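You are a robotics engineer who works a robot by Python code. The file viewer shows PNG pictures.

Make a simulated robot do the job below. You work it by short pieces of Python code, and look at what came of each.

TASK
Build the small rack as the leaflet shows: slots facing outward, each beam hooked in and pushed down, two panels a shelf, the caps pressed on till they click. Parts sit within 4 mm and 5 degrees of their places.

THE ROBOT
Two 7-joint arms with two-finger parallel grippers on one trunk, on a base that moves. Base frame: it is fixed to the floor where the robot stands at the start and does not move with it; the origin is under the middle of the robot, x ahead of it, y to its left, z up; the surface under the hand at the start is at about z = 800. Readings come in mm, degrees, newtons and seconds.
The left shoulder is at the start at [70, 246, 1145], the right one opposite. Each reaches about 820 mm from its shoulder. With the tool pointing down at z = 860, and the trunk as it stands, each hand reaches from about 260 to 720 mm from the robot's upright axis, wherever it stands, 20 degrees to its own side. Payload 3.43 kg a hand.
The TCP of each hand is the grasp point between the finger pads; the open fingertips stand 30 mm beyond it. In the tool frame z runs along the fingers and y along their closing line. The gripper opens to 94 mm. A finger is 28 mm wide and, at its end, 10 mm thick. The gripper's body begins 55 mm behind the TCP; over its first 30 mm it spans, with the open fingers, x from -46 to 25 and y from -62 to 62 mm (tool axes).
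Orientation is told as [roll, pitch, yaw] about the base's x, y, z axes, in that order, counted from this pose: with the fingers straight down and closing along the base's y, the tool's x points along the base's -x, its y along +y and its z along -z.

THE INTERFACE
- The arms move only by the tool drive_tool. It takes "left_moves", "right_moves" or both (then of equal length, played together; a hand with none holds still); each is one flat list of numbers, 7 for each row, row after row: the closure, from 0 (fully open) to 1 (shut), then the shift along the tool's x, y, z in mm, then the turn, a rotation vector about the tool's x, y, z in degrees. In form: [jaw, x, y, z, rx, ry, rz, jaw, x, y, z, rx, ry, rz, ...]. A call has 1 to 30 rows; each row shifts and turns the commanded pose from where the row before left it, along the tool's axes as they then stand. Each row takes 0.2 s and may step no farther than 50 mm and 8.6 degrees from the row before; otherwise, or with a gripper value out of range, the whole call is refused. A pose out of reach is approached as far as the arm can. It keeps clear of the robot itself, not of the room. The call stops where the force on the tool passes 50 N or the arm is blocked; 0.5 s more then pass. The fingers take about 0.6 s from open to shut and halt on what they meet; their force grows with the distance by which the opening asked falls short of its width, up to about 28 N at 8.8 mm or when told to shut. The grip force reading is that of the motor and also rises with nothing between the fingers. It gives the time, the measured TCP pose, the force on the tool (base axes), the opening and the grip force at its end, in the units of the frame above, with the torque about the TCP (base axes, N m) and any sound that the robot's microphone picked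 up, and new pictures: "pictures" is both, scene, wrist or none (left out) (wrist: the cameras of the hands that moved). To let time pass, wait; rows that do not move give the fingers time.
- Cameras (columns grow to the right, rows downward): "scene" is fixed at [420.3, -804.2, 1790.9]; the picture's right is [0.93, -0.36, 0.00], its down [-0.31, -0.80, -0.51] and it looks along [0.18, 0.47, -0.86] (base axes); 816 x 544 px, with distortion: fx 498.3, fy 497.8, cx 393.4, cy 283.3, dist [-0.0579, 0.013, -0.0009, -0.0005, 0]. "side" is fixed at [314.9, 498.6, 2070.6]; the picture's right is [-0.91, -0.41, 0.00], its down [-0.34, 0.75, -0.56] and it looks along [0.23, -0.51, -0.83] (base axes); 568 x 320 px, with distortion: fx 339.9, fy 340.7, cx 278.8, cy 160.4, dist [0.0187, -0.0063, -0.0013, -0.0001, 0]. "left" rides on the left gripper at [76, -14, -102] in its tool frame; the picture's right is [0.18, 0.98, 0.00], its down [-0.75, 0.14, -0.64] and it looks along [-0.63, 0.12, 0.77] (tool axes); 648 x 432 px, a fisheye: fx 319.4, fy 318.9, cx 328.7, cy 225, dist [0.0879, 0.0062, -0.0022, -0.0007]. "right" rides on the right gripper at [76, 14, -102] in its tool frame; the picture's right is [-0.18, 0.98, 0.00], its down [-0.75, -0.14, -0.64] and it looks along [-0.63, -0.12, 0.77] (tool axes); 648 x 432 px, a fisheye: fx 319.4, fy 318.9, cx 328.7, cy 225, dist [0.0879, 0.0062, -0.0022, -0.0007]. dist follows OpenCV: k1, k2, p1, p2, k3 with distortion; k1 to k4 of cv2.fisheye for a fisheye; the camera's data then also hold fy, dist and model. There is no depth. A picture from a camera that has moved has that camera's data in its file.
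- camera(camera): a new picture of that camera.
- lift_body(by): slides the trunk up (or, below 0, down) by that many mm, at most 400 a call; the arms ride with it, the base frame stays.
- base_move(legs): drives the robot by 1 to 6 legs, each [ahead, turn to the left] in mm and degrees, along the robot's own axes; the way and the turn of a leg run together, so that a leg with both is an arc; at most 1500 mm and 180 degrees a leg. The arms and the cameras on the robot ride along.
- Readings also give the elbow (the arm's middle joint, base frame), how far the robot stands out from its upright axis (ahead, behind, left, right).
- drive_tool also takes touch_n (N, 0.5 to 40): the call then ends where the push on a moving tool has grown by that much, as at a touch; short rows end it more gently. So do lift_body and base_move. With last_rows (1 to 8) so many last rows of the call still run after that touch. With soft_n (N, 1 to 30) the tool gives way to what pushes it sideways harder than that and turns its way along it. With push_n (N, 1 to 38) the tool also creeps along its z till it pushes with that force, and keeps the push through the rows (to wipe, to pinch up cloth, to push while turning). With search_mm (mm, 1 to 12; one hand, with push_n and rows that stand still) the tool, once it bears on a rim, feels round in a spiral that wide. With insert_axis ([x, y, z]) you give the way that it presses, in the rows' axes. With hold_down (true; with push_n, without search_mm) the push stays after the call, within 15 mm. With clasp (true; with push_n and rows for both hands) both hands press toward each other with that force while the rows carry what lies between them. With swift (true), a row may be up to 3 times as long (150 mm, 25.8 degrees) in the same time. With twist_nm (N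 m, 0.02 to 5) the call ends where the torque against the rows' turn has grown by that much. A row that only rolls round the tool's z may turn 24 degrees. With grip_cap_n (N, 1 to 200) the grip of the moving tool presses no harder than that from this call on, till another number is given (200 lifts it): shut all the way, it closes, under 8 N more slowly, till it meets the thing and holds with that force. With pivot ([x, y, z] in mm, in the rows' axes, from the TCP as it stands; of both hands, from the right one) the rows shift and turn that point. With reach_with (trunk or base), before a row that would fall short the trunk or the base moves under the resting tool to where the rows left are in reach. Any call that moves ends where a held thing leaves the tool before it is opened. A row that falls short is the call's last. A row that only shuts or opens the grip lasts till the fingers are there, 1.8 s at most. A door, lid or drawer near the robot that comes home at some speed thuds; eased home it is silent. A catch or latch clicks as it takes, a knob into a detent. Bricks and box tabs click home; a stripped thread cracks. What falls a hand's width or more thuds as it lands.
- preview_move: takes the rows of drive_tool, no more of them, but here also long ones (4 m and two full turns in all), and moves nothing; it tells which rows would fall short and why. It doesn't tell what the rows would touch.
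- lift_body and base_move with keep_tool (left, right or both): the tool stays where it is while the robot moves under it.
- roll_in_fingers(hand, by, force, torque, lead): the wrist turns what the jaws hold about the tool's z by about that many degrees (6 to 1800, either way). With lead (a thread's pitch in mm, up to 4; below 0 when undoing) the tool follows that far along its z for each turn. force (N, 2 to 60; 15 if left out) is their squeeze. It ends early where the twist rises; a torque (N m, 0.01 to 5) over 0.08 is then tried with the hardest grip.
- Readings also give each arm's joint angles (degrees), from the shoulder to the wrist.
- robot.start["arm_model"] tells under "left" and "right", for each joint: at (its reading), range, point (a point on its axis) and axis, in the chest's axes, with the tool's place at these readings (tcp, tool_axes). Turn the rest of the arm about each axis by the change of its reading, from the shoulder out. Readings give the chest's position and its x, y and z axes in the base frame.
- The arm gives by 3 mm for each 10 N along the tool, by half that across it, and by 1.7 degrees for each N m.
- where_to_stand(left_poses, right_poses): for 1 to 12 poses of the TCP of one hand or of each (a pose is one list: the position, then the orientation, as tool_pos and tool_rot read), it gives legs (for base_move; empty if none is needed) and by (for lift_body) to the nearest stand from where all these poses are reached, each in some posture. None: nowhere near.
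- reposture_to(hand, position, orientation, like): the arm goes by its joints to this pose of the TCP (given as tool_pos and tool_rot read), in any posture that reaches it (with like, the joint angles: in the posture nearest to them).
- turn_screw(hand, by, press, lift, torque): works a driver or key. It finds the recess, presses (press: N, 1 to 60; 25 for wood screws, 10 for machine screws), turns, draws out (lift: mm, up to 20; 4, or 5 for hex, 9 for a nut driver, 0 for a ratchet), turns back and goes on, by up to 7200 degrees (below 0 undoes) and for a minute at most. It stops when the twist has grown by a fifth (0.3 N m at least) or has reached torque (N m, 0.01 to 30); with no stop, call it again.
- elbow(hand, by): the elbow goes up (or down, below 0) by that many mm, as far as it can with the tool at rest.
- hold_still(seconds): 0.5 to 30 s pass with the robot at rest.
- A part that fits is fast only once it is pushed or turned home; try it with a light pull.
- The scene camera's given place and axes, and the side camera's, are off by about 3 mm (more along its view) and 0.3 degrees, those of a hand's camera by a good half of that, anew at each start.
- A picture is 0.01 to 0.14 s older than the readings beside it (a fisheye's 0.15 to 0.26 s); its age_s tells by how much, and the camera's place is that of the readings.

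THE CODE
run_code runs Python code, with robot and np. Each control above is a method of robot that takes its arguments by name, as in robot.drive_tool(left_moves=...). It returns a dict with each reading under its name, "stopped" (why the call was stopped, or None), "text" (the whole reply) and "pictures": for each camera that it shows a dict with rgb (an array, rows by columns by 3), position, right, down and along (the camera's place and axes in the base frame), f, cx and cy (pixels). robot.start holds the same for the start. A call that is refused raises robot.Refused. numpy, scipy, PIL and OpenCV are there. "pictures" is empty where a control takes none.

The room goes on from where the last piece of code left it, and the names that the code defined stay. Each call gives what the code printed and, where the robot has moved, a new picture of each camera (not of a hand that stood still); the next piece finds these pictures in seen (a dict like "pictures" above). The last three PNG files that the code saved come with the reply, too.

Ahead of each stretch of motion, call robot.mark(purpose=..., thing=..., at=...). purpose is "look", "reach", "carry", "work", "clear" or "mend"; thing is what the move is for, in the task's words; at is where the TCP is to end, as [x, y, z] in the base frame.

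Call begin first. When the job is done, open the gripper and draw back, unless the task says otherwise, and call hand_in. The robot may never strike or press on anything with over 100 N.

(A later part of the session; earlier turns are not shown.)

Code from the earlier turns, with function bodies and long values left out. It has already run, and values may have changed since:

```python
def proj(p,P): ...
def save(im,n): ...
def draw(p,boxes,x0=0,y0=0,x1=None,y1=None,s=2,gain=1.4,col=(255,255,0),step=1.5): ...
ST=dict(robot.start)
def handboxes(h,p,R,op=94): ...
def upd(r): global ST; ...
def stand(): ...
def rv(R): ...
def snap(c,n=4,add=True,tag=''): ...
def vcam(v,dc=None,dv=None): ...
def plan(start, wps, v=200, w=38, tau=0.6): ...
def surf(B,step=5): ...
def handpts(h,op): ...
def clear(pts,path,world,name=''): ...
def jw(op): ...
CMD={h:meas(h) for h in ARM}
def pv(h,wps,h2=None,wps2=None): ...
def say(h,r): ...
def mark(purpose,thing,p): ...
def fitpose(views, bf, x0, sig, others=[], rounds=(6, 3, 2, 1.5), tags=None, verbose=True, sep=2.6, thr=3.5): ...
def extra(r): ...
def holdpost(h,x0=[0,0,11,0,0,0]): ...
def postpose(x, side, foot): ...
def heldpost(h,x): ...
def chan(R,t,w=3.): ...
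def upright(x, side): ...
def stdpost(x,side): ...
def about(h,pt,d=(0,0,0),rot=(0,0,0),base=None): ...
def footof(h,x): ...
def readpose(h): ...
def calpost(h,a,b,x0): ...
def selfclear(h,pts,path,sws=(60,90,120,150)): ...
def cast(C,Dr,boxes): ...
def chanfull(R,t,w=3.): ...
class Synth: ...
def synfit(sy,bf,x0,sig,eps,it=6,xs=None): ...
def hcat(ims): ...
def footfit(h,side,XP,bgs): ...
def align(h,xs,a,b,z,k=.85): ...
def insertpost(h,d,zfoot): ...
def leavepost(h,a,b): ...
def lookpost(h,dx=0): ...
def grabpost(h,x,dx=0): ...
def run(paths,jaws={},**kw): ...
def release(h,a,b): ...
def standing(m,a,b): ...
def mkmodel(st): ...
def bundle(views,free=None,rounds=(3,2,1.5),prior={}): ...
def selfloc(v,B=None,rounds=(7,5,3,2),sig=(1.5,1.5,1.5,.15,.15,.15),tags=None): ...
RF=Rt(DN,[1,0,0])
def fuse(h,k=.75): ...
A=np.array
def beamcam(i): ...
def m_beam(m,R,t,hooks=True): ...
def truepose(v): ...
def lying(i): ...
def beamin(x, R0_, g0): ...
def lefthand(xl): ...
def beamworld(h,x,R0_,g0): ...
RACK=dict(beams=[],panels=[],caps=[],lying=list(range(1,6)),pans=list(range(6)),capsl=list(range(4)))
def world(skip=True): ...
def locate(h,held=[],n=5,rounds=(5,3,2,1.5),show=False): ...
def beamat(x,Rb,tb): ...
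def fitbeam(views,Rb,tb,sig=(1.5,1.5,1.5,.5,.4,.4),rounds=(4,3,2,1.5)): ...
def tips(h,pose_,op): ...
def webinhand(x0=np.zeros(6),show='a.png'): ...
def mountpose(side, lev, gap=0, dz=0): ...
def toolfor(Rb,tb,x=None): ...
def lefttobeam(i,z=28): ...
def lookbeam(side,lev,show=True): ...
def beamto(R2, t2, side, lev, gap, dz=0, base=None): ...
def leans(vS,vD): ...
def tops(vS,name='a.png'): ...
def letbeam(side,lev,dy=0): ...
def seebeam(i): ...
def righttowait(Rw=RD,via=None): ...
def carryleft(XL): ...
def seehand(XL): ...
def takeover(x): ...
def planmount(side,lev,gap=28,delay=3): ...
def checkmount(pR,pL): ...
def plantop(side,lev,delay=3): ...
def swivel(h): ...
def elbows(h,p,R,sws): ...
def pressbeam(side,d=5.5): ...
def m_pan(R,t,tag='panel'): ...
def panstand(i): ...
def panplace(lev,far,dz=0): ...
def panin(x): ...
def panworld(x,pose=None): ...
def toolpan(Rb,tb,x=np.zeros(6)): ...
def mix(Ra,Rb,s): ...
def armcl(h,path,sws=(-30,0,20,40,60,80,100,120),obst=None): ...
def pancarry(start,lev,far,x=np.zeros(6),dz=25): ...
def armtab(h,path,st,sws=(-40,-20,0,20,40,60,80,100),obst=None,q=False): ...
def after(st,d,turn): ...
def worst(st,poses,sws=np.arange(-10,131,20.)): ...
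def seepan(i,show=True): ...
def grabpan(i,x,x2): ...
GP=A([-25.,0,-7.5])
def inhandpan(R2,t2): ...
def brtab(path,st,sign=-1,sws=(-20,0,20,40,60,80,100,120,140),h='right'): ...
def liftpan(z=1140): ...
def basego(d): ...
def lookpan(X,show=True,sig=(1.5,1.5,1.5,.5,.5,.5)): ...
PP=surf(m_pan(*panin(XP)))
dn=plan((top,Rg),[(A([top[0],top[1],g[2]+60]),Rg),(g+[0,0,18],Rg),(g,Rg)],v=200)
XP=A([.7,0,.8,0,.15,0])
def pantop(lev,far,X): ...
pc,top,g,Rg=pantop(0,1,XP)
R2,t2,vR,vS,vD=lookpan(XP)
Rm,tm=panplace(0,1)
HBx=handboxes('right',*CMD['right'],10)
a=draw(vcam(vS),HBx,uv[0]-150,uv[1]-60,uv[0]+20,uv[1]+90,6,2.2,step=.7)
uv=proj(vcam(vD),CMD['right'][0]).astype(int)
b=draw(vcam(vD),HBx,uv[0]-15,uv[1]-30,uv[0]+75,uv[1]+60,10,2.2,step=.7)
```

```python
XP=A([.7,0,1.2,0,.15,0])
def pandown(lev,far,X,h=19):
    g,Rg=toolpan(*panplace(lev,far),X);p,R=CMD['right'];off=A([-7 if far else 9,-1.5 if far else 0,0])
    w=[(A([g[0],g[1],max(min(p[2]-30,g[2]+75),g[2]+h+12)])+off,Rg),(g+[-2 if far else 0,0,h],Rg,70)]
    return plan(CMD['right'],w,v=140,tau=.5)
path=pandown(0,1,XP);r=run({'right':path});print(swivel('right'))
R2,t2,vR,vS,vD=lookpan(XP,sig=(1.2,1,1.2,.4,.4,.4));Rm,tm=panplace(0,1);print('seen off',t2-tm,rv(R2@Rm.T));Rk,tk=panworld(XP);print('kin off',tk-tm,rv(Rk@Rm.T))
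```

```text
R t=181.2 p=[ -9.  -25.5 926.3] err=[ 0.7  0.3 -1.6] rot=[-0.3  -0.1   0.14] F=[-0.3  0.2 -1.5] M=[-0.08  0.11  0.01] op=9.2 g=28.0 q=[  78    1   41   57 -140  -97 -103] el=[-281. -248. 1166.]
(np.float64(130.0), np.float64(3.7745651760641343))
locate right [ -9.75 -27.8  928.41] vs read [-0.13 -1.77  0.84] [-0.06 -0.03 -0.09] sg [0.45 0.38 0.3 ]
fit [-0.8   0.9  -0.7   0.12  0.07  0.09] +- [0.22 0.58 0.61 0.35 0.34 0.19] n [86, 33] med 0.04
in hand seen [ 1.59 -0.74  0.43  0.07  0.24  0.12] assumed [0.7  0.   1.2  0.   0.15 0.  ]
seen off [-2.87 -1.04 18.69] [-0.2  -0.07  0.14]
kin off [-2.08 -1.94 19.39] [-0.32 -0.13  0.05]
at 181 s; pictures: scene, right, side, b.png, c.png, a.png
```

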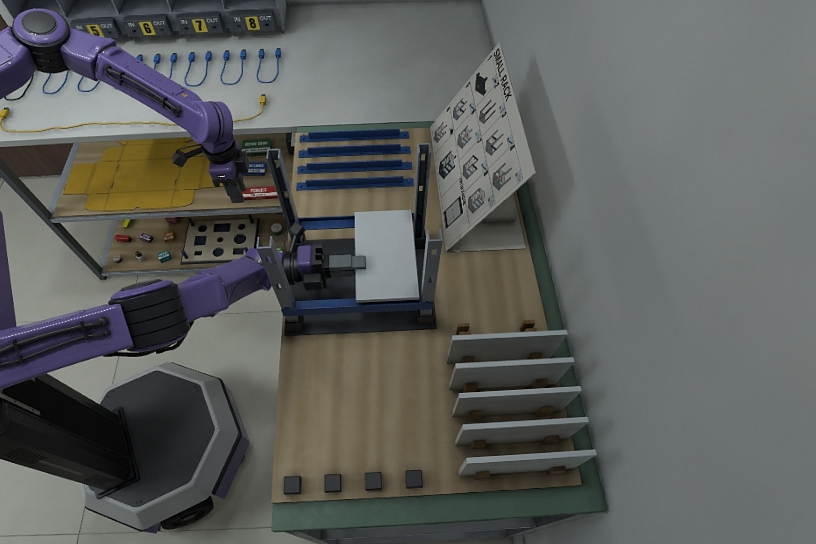

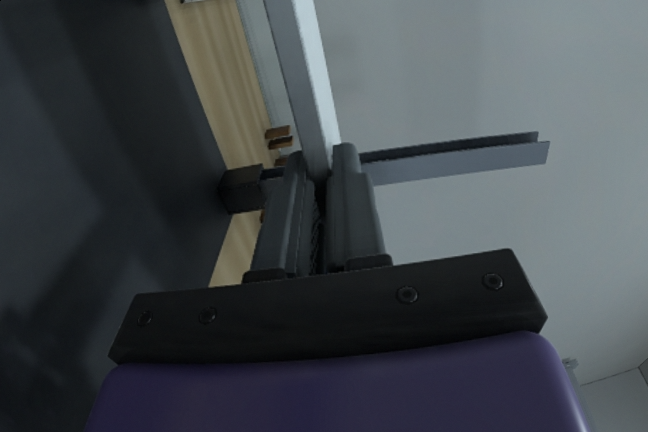

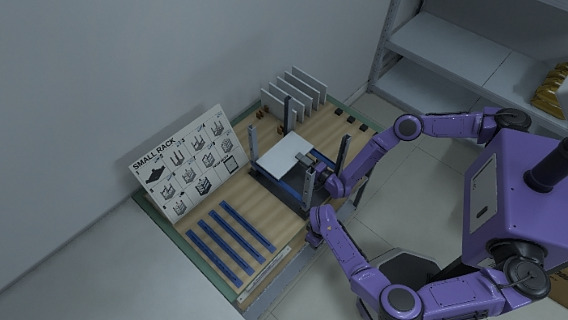

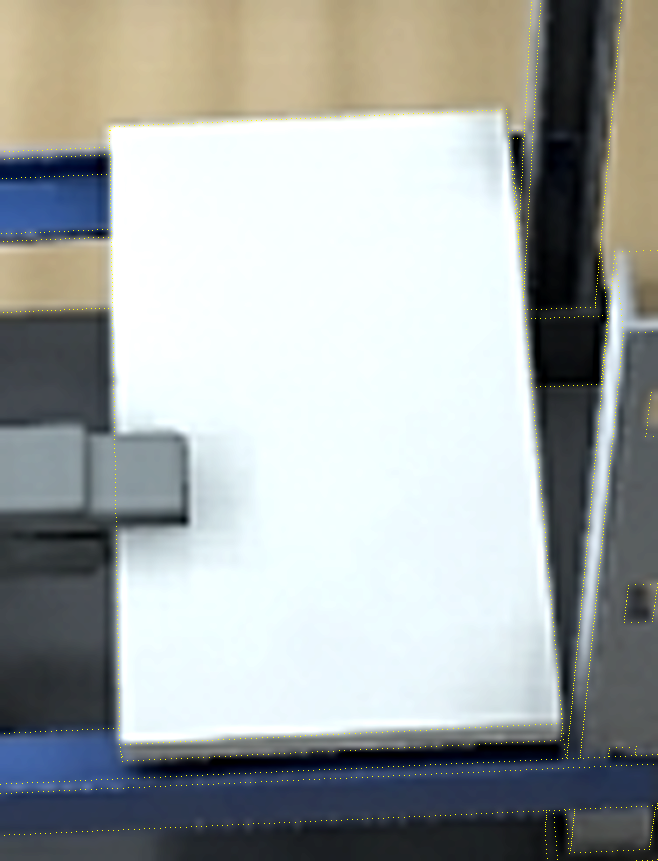

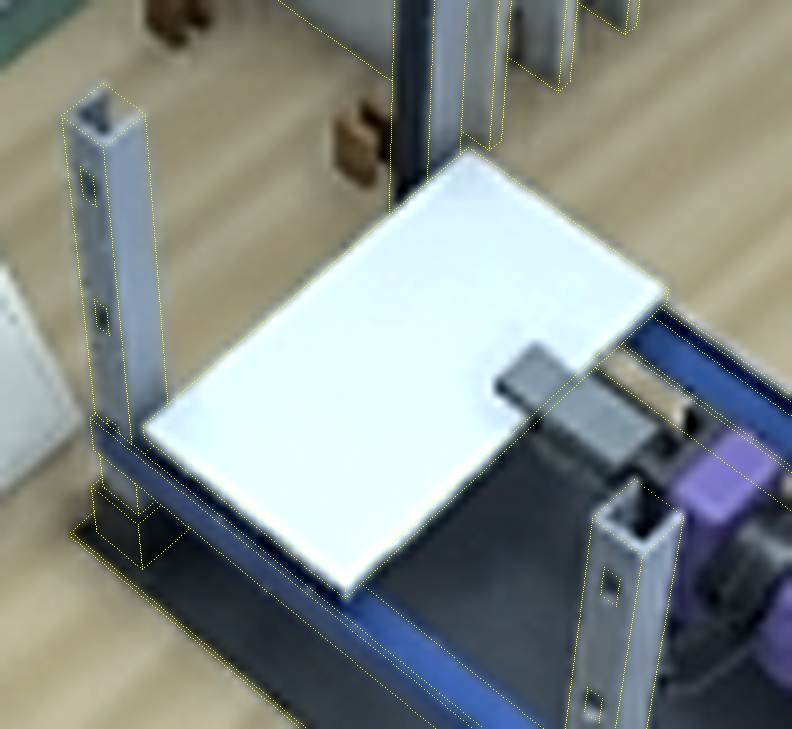

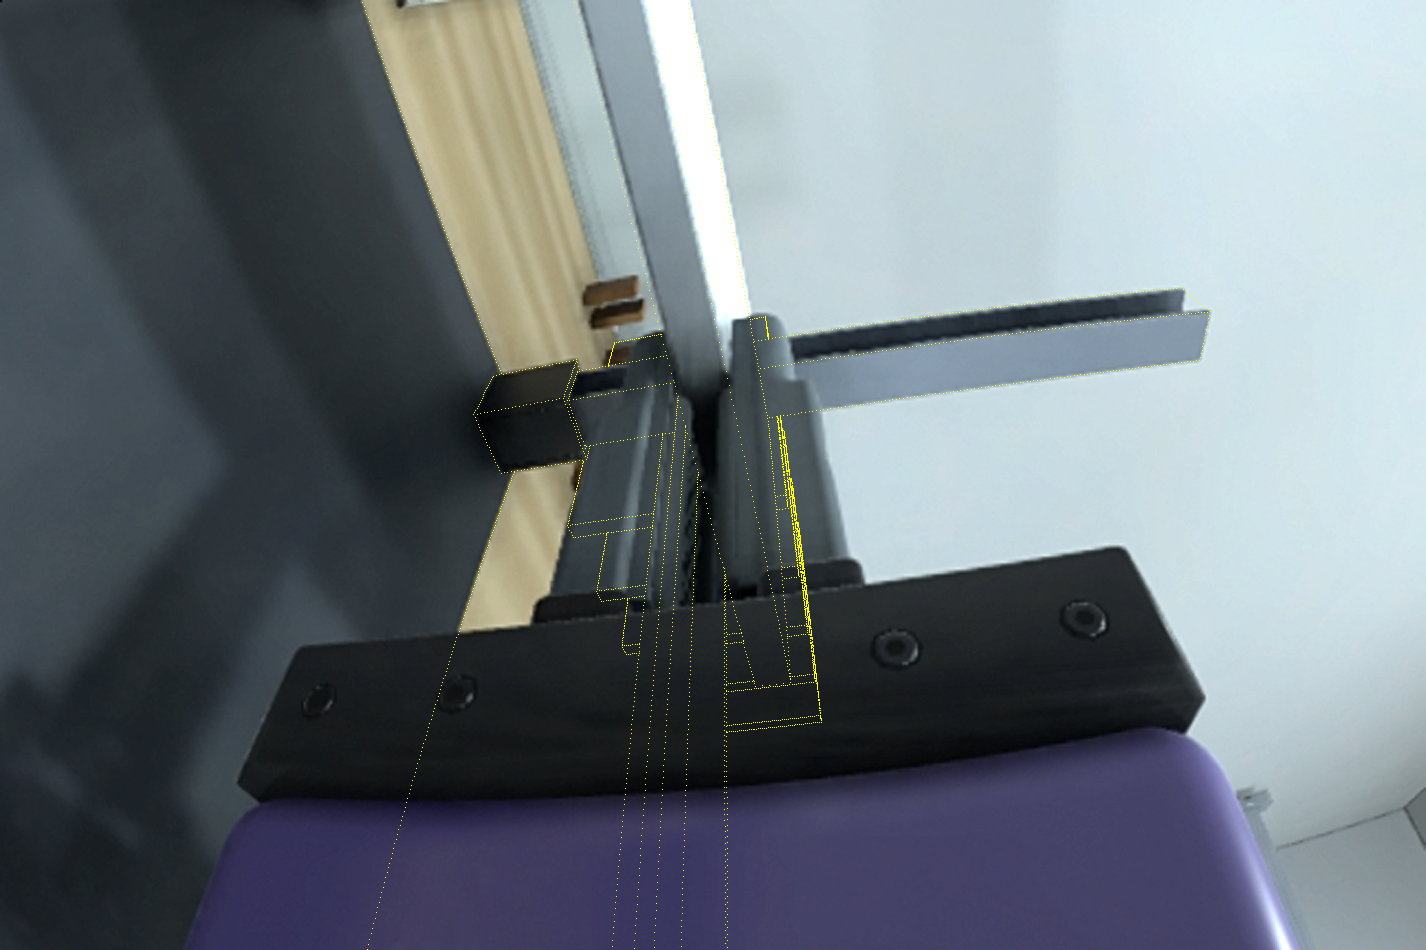

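```python
def setpan(off,rot,extra_=5):
    p,R=CMD['right'];c=p+R@[25,0,70];a=about('right',c,[-off[0],-off[1],0],-A(rot));p1,R1=a
    path=plan(CMD['right'],[(p1+[0,0,-4],R1,18),(p1+[0,0,-off[2]-extra_],R1,16)],tau=.3)
    z0=readpose('right')[0][2];r=run({'right':path},touch_n=3);print('sank',z0-readpose('right')[0][2],'expected',off[2]);return r
r=setpan([-2.7,-1.1,19],[-.25,-.1,.1])
R2,t2,vR,vS,vD=lookpan(XP,sig=(1.2,1,1.2,.4,.4,.4));print('seen off',t2-tm,rv(R2@Rm.T));Rk,tk=panworld(XP);print('kin off',tk-tm,rv(Rk@Rm.T))
```

```text
R t=183.6 p=[ -6.4 -23.5 910.1] err=[0.7 3.1 0. ] rot=[ 0.07 -0.07  0.18] F=[ 0.1 -0.4  0.2] M=[-0.02  0.06 -0.01] op=9.2 g=27.9 q=[  74   -2   39   49 -141  -93 -103] el=[-295. -241. 1146.]
   >> stopped in row 10 (right hand): the force on the tool changed by as much as was asked; the commanded pose now lies on the row's line, as far along as the tool got
sank 17.250460292244156 expected 19
locate right [ -5.92 -25.48 909.04] vs read [ 0.05 -1.08 -1.29] [ 0.11  0.12 -0.05] sg [0.45 0.39 0.33]
fit [-0.51 -0.    0.47 -0.02 -0.06  0.04] +- [0.23 1.   0.96 0.38 0.37 0.2 ] n [61, 22] med 0.05
in hand seen [ 0.69  0.47  0.71 -0.06  0.19 -0.02] assumed [0.7  0.   1.2  0.   0.15 0.  ]
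seen off [1.22 0.38 0.67] [ 0.11 -0.1   0.13]
kin off [1.73 0.38 0.2 ] [ 0.13 -0.03  0.09]
at 184 s; pictures: scene, right, side, b.png, c.png, a.png
```

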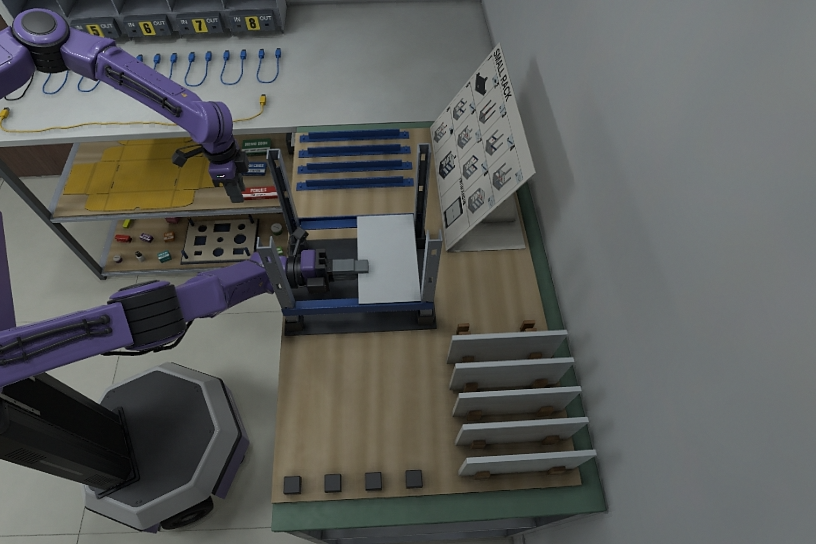

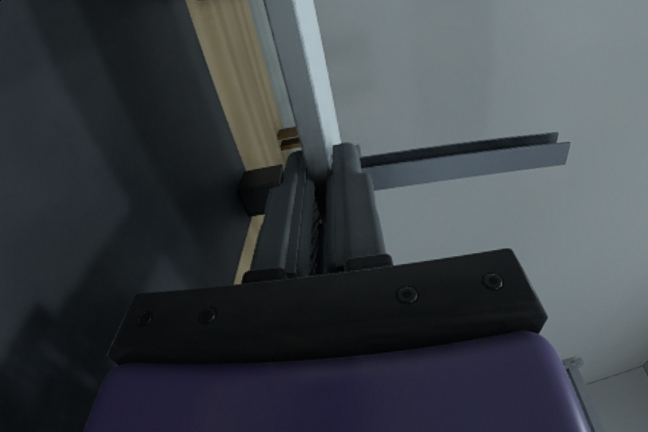

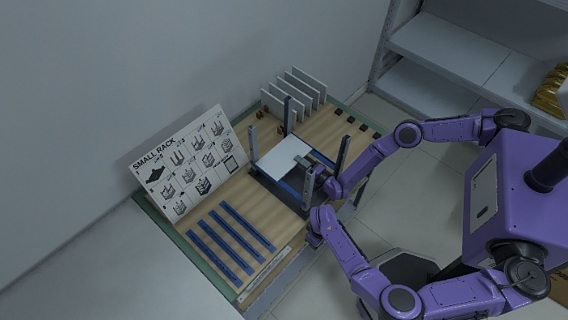

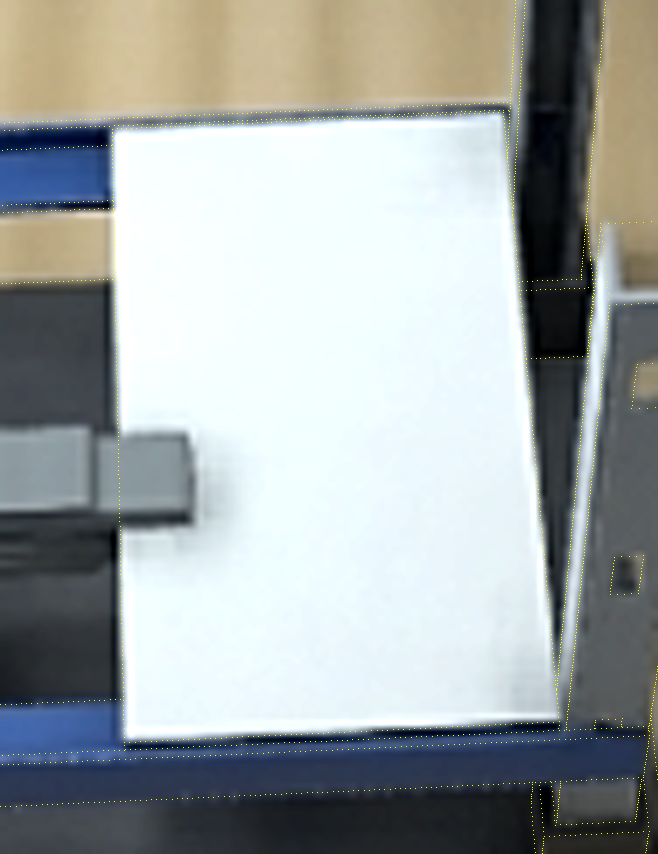

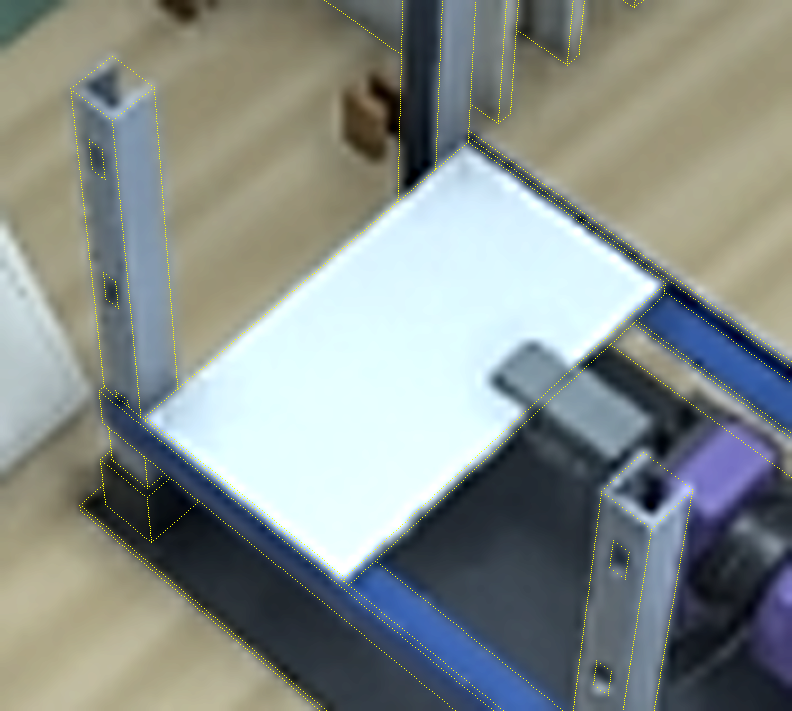

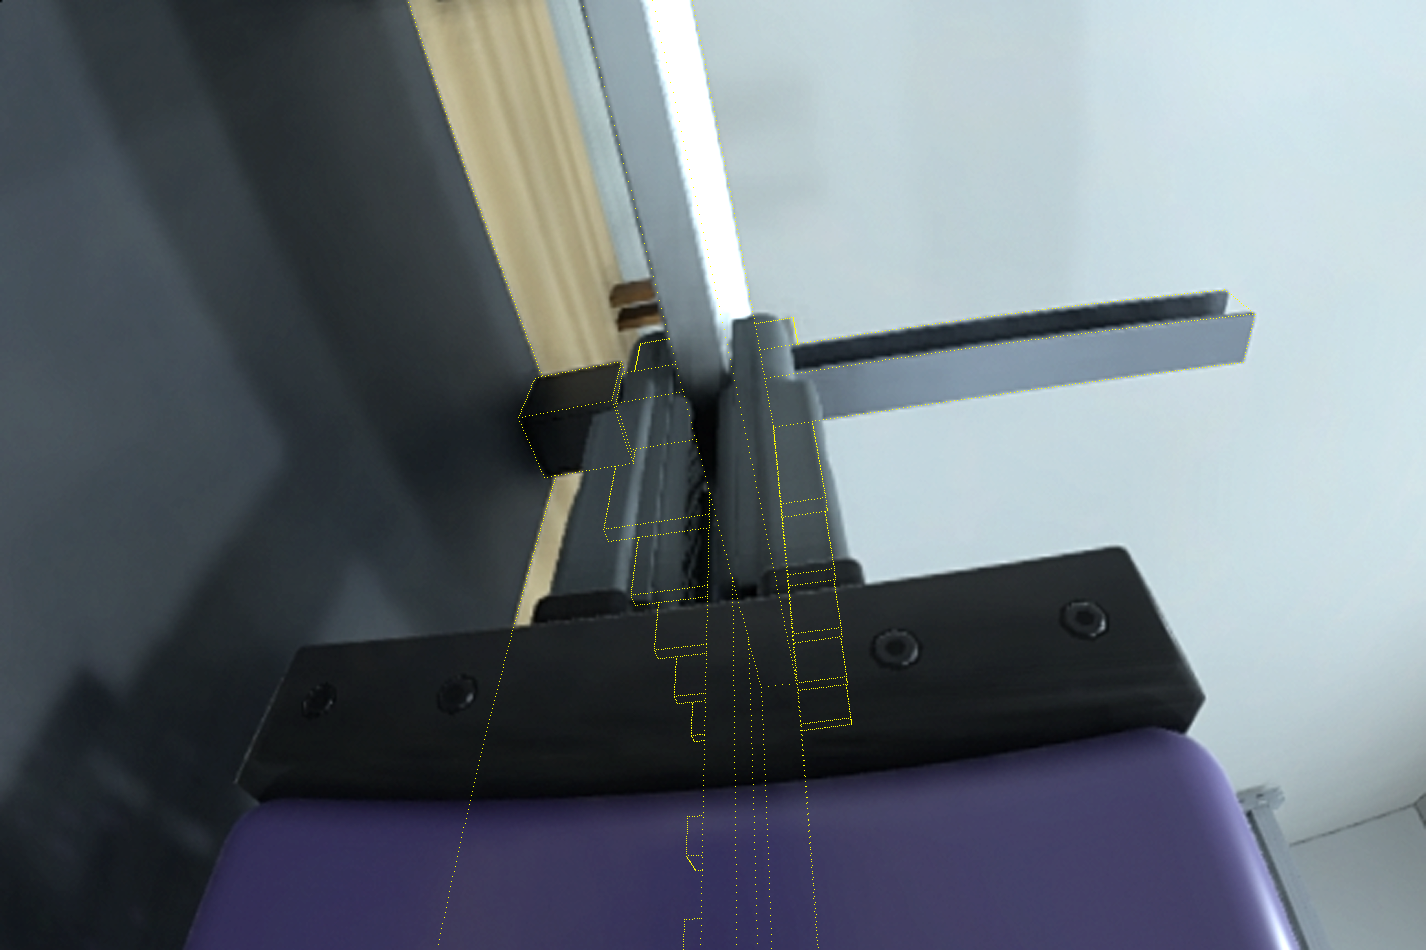

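```python
def panaway(i,far):
    p,R=CMD['right'];g,Rg=toolpan(*panstand(i));hv=g+[0,0,48]-230*A([np.cos(np.radians(24.4)),np.sin(np.radians(24.4)),0])
    w=[(p+[-42,-2 if far else 0,0],R,90),(A([p[0]-42,-29,1150.]),R),(A([max(p[0]-20,-70),-110,1200.]),mix(RF,R,.72)),(A([30,-215,1185.]),mix(RF,R,.3)),(hv+[0,0,70],Rg),(hv,Rg,150)]
    return plan(CMD['right'],w,v=220,w=40,tau=.5),hv
RACK['panels'].append([dict(b,tag='shelf') for b in m_pan(*panplace(0,1))]);RACK['panels'][-1][0]['t']+=[1.2,0,0]
pa,hv=panaway(1,1);print(len(pa),hv);clear(handpts('right',24),pa,world(),'hand');pv('right',pa[:30])
print([p.round(1) for p,R in pa[:5]])
```

```text
28 [  53.73 -297.24  988.82]
clear hand 28 {'standing': (6.9, 1, [107.0, 6.0, -114.0]), 'mledge': (13.7, 0, [107.0, 6.0, -114.0]), 'shelf': (6.9, 0, [14.0, -12.0, 30.0])}
preview right every row is in reach
[array([ -9.7, -25.7, 909. ]), array([-20.4, -26.2, 909. ]), array([-35.7, -26.9, 912.5]), array([-45.2, -27.5, 932.1]), array([-47.9, -27.9, 968.8])]
at 184 s; pictures: scene, side
```

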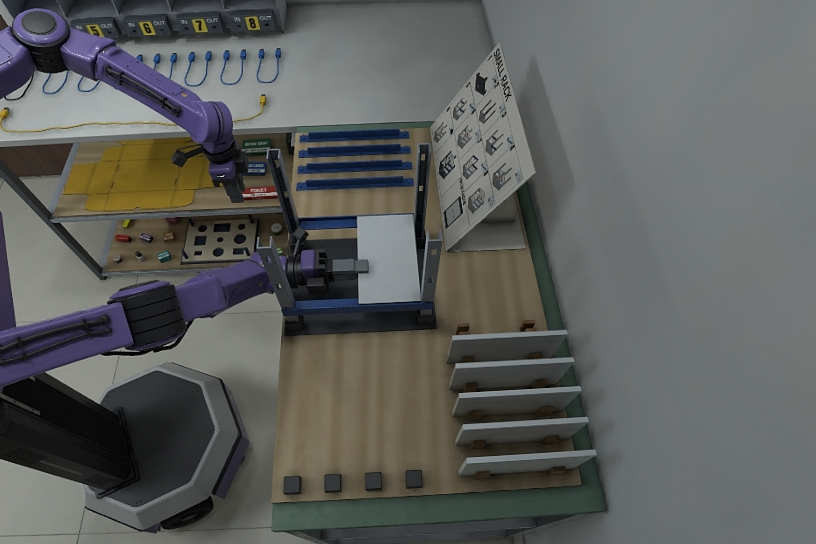

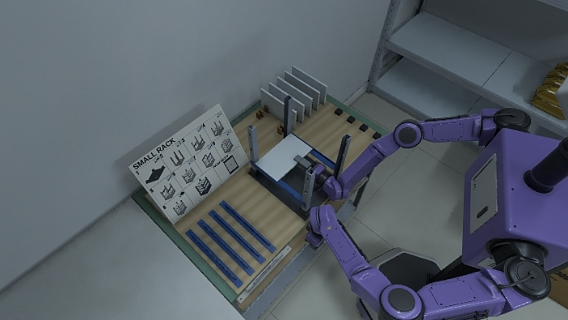

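```python
def leavepan(pa,hv):
    mark('clear','panel',pa[3][0])
    run({'right':[CMD['right']]},{'right':jw(24)})
    return run({'right':pa},{'right':[jw(24)]*10+[jw(32)]})
r=leavepan(pa,hv);print(swivel('right'))
if not r['stopped']:
    mark('reach','panel',toolpan(*panstand(1))[0]);basego(230)
    x,x2,R2,t2=seepan(1)
```

```text
R t=184.2 p=[ -7.  -24.6 909. ] err=[-1.   0.9 -0. ] rot=[-0.13 -0.07  0.04] F=[ 0.1 -0.2  0.3] M=[-0.03 -0.02  0.01] op=24.6 g=0.0 q=[  74   -2   39   49 -141  -94 -103] el=[-295. -241. 1146.]
   >> left_mean force: [-0.32, 0.3, 0.36]
   >> right_mean force: [0.13, -0.19, 0.37]
R t=190.3 p=[  56.2 -296.5  991.2] err=[2.5 0.8 2.4] rot=[-0.3   0.2   0.13] F=[-0.1  1.  -0.5] M=[-0.   -0.02  0.02] op=32.2 g=0.0 q=[  88   42   79   47  -54  -96 -121] el=[-245. -432. 1236.]
(np.float64(100.0), np.float64(1.719374658664129))
R t=192.2 p=[ 271.7 -204.4  992.1] err=[ 0.3  0.1 -0.8] rot=[0.05 0.02 0.05] F=[-0.5 -0.3  0. ] M=[ 0.01 -0.02 -0.01] op=32.2 g=0.0 q=[  88   42   79   47  -54  -96 -121] el=[ -29. -338. 1237.]
stand [-479.7  -80.7   24.  1248.9] None
locate right [ 272.06 -203.62  990.9 ] vs read [ 0.59  0.88 -1.95] [-0.04  0.04 -0.09] sg [0.14 0.27 0.12]
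fit [ 0.18  0.61 -0.19  0.15 -0.    0.11] +- [1.83 0.08 0.3  0.07 0.05 0.07] n [363] med 0.08
fit [-0.1  -0.04 -0.   -0.02  0.   -0.08] +- [0.55 0.3  0.1  0.24 0.05 0.2 ] n [44] med 0.05
at 192 s; pictures: scene, right, left, side, a.png
```

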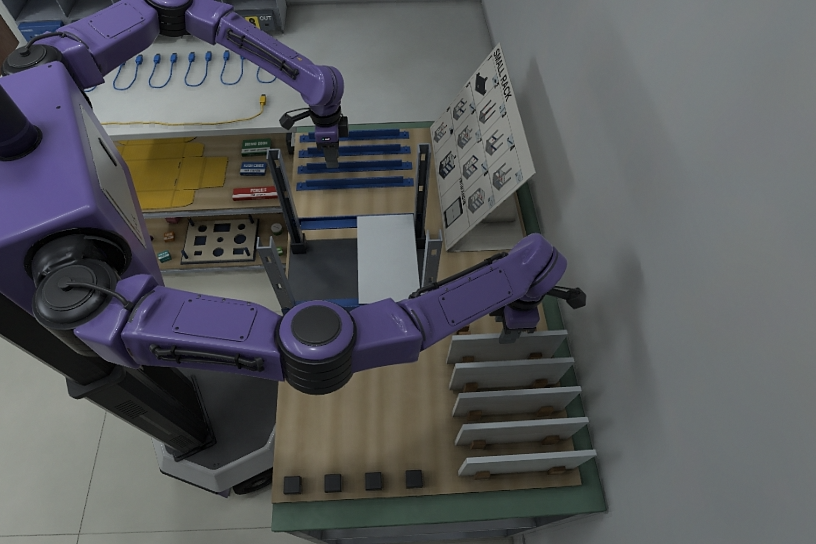

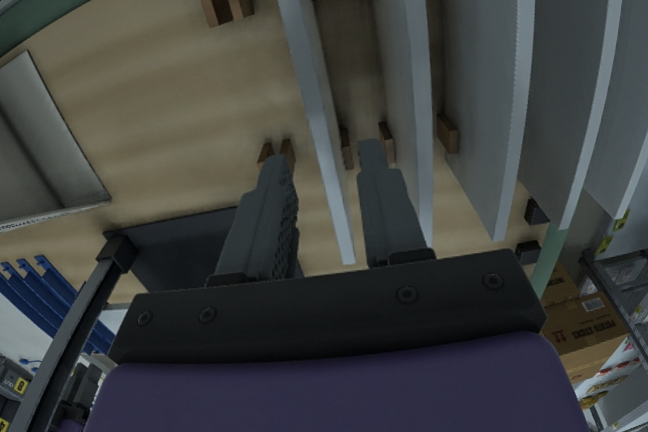

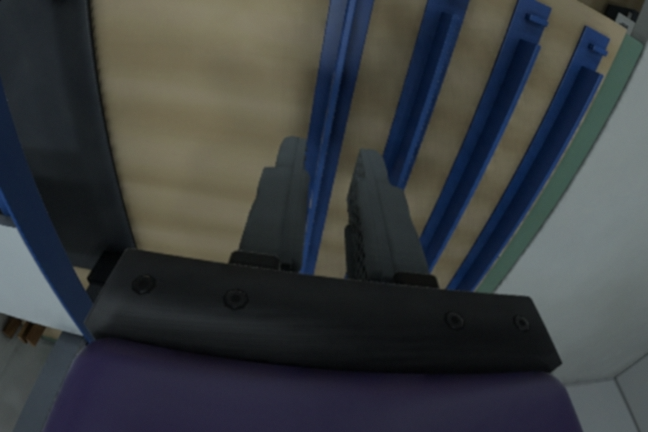

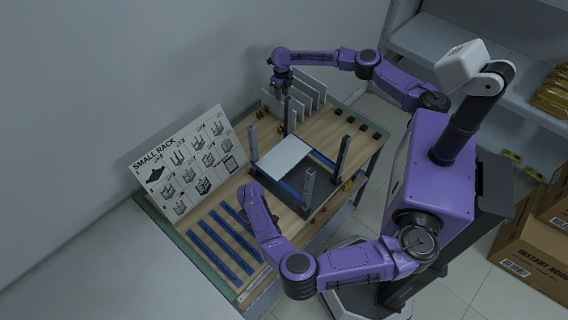

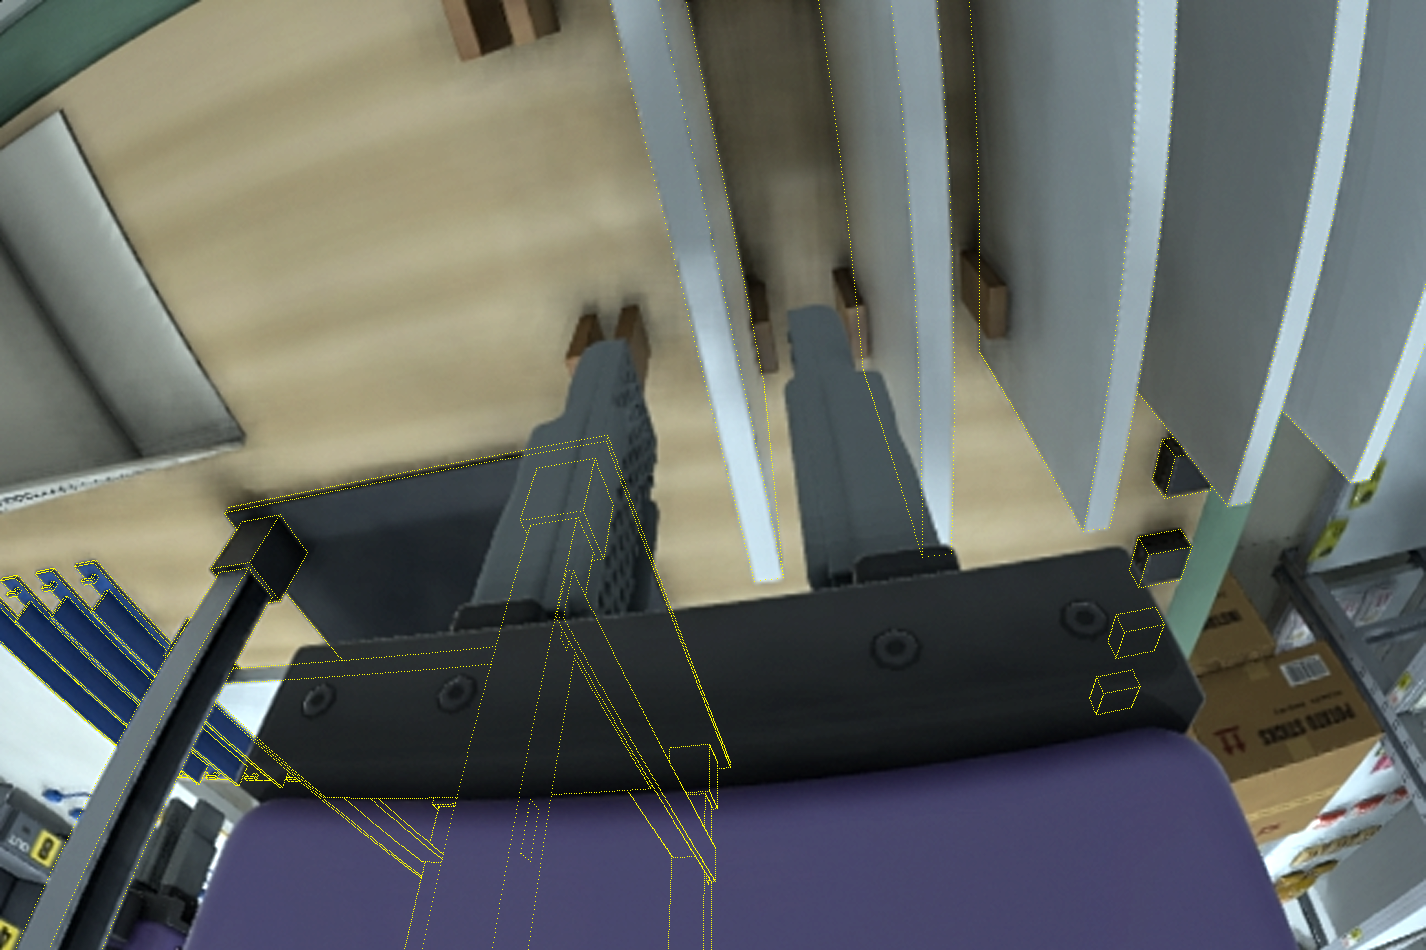

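```python
def basego(front):
    bx,by,hd,zc=stand();tx=-486 if front else -693
    turn=float(np.clip(24.5-hd,-1.5,1.5));d=(tx-bx)/np.cos(np.radians(hd+turn/2))
    r=upd(robot.base_move(legs=[[round(float(d),1),round(turn,2) if abs(turn)>.3 else 0]]));extra(r)
    for h in('left','right'): CMD[h]=readpose(h)
    say('right',r);print('leg',d,turn,'stand',np.round(stand(),1),r['stopped']);return r
XP=grabpan(1,x,x2);LEV,FAR=0,0
if 8<ST['right_opening']<10.5:
    r=liftpan()
    if 8<ST['right_opening']<10.5 and not r['stopped']:
        basego(False)
        R2,t2,vR,vS,vD=lookpan(XP,False)
        pc,top,g,Rg=pantop(0,0,XP);PP=surf(m_pan(*panin(XP)))
        clear(PP,pc,world(),'panel');clear(handpts('right',10),pc,world(),'hand');print(top,g)
        pv('right',pc[2::3]+[pc[-1],(g+[9,0,70],Rg),(g,Rg),(g-[45,0,0],Rg)])
```

```text
R t=194.3 p=[ 264.1 -200.8  939.7] err=[ 1.   0.9 -1.1] rot=[-0.15  0.1   0.02] F=[ 0.1 -0.6 -0.1] M=[-0.09 -0.04 -0.05] op=9.6 g=28.0 q=[  84   41   77   48  -56  -88 -124] el=[ -28. -338. 1216.]
   >> left_mean force: [-0.22, -0.04, -0.15]
   >> right_mean force: [-0.32, -0.19, 0.19]
locate right [ 262.8  -201.08  940.01] vs read [-1.05 -0.31 -0.99] [ 0.05 -0.08 -0.07] sg [0.12 0.26 0.12]
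in hand [ 0.29  0.6  -0.81  0.05 -0.02 -0.05]
R t=196.8 p=[ 261.7 -201.3 1139.2] err=[ 3.9 -0.2 -0.8] rot=[0.1  0.12 0.17] F=[-0.5  0.7 -2. ] M=[-0.03  0.02 -0.02] op=9.5 g=27.6 q=[ 104   44   79   53  -42 -116 -109] el=[ -37. -351. 1298.]
R t=198.7 p=[  48.4 -289.5 1137.1] err=[-0.7 -0.7 -0.9] rot=[-0.04  0.04  0.11] F=[ 0.6 -0.3 -2.8] M=[-0.    0.07  0.01] op=9.5 g=27.9 q=[ 104   44   79   53  -42 -116 -109] el=[-249. -443. 1297.]
leg -237.2391829598255 0.5063832645656134 stand [-691.3 -176.6   24.6 1248.6] None
locate right [  44.94 -291.03 1139.3 ] vs read [-4.17 -2.2   1.29] [ 0.07  0.05 -0.02] sg [0.23 0.22 0.14]
fit [ 2.6   1.56 -1.85 -0.13 -0.25 -0.06] +- [0.39 0.39 0.65 0.18 0.28 0.19] n [143, 30] med 0.05
in hand seen [ 2.88 -1.56  1.13 -0.13  0.23  0.06] assumed [ 0.29  0.   -0.81  0.   -0.02  0.  ]
clear panel 20 {}
clear hand 20 {'standing': (20.1, 14, [-25.0, -62.0, -55.0])}
[-121.48  -25.03 1155.  ] [-131.48  -25.03  908.9 ]
preview right every row is in reach
at 199 s; pictures: scene, right, left, side
```

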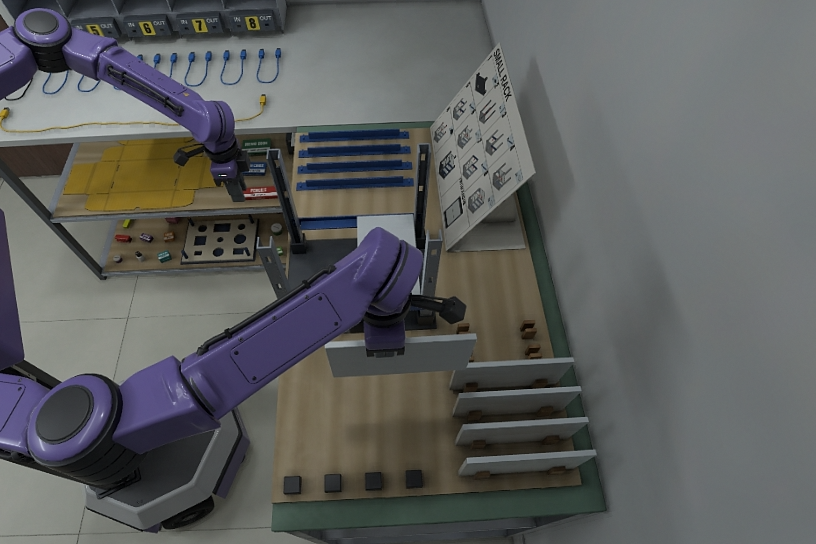

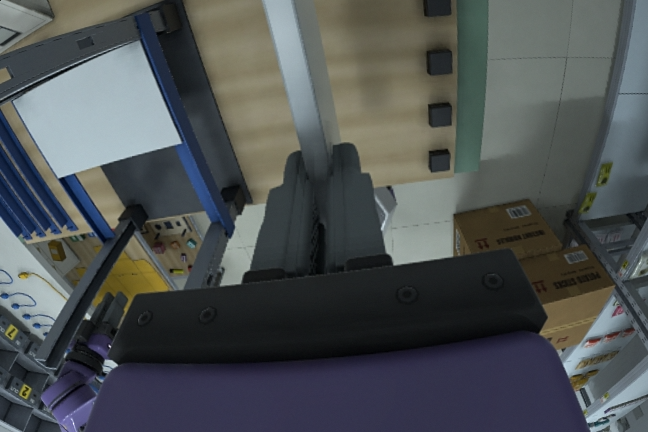

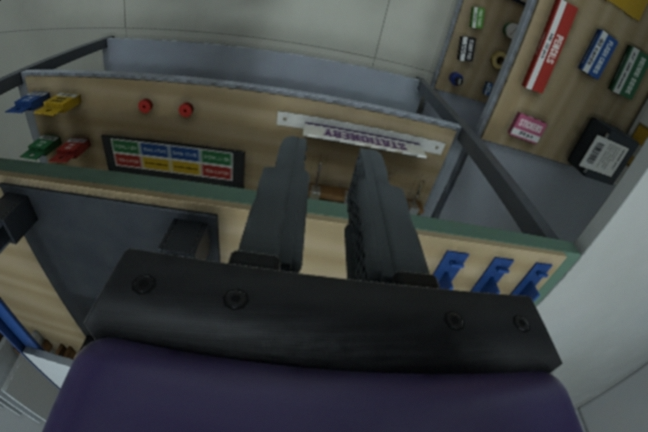

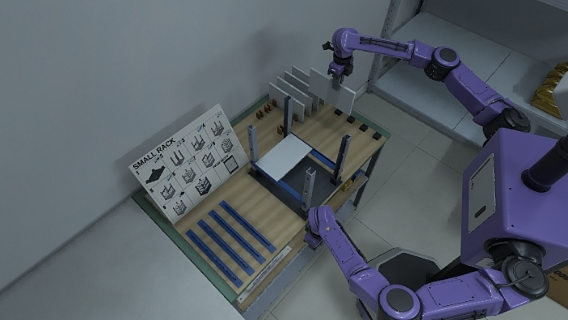

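```python
CMD['right']=readpose('right');XP=A([.5,0,-.4,0,0,0])
pc,top,g,Rg=pantop(0,0,XP)
r=run({'right':pc});print(swivel('right'))
R2,t2,vR,vS,vD=lookpan(XP);Rm,tm=panplace(0,0);print('off',t2-tm,rv(R2@Rm.T),'tool off',CMD['right'][0]-top)
```

```text
R t=203.2 p=[-123.5  -26.8 1152.9] err=[-1.6 -1.5 -2.1] rot=[-0.2   0.    0.19] F=[ 0.3 -0.5 -1.5] M=[-0.05  0.09 -0.04] op=9.5 g=27.4 q=[ 110   15   55  108 -110 -133  -97] el=[-256. -307. 1332.]
(np.float64(122.0), np.float64(3.526408085317349))
locate right [-125.15  -27.58 1154.69] vs read [-1.37 -0.65  1.04] [ 0.02 -0.01 -0.24] sg [0.32 0.32 0.25]
fit [ 0.09 -0.67 -0.52  0.06  0.07  0.08] +- [0.26 0.36 0.46 0.13 0.35 0.18] n [98, 39] med 0.03
in hand seen [-0.18 -0.54 -0.28  0.07  0.08  0.06] assumed [ 0.5  0.  -0.4  0.   0.   0. ]
off [  6.83  -3.01 245.23] [-0.07  0.    0.07] tool off [-3.26 -2.34 -0.31]
at 203 s; pictures: scene, right, side, b.png, c.png, a.png
```

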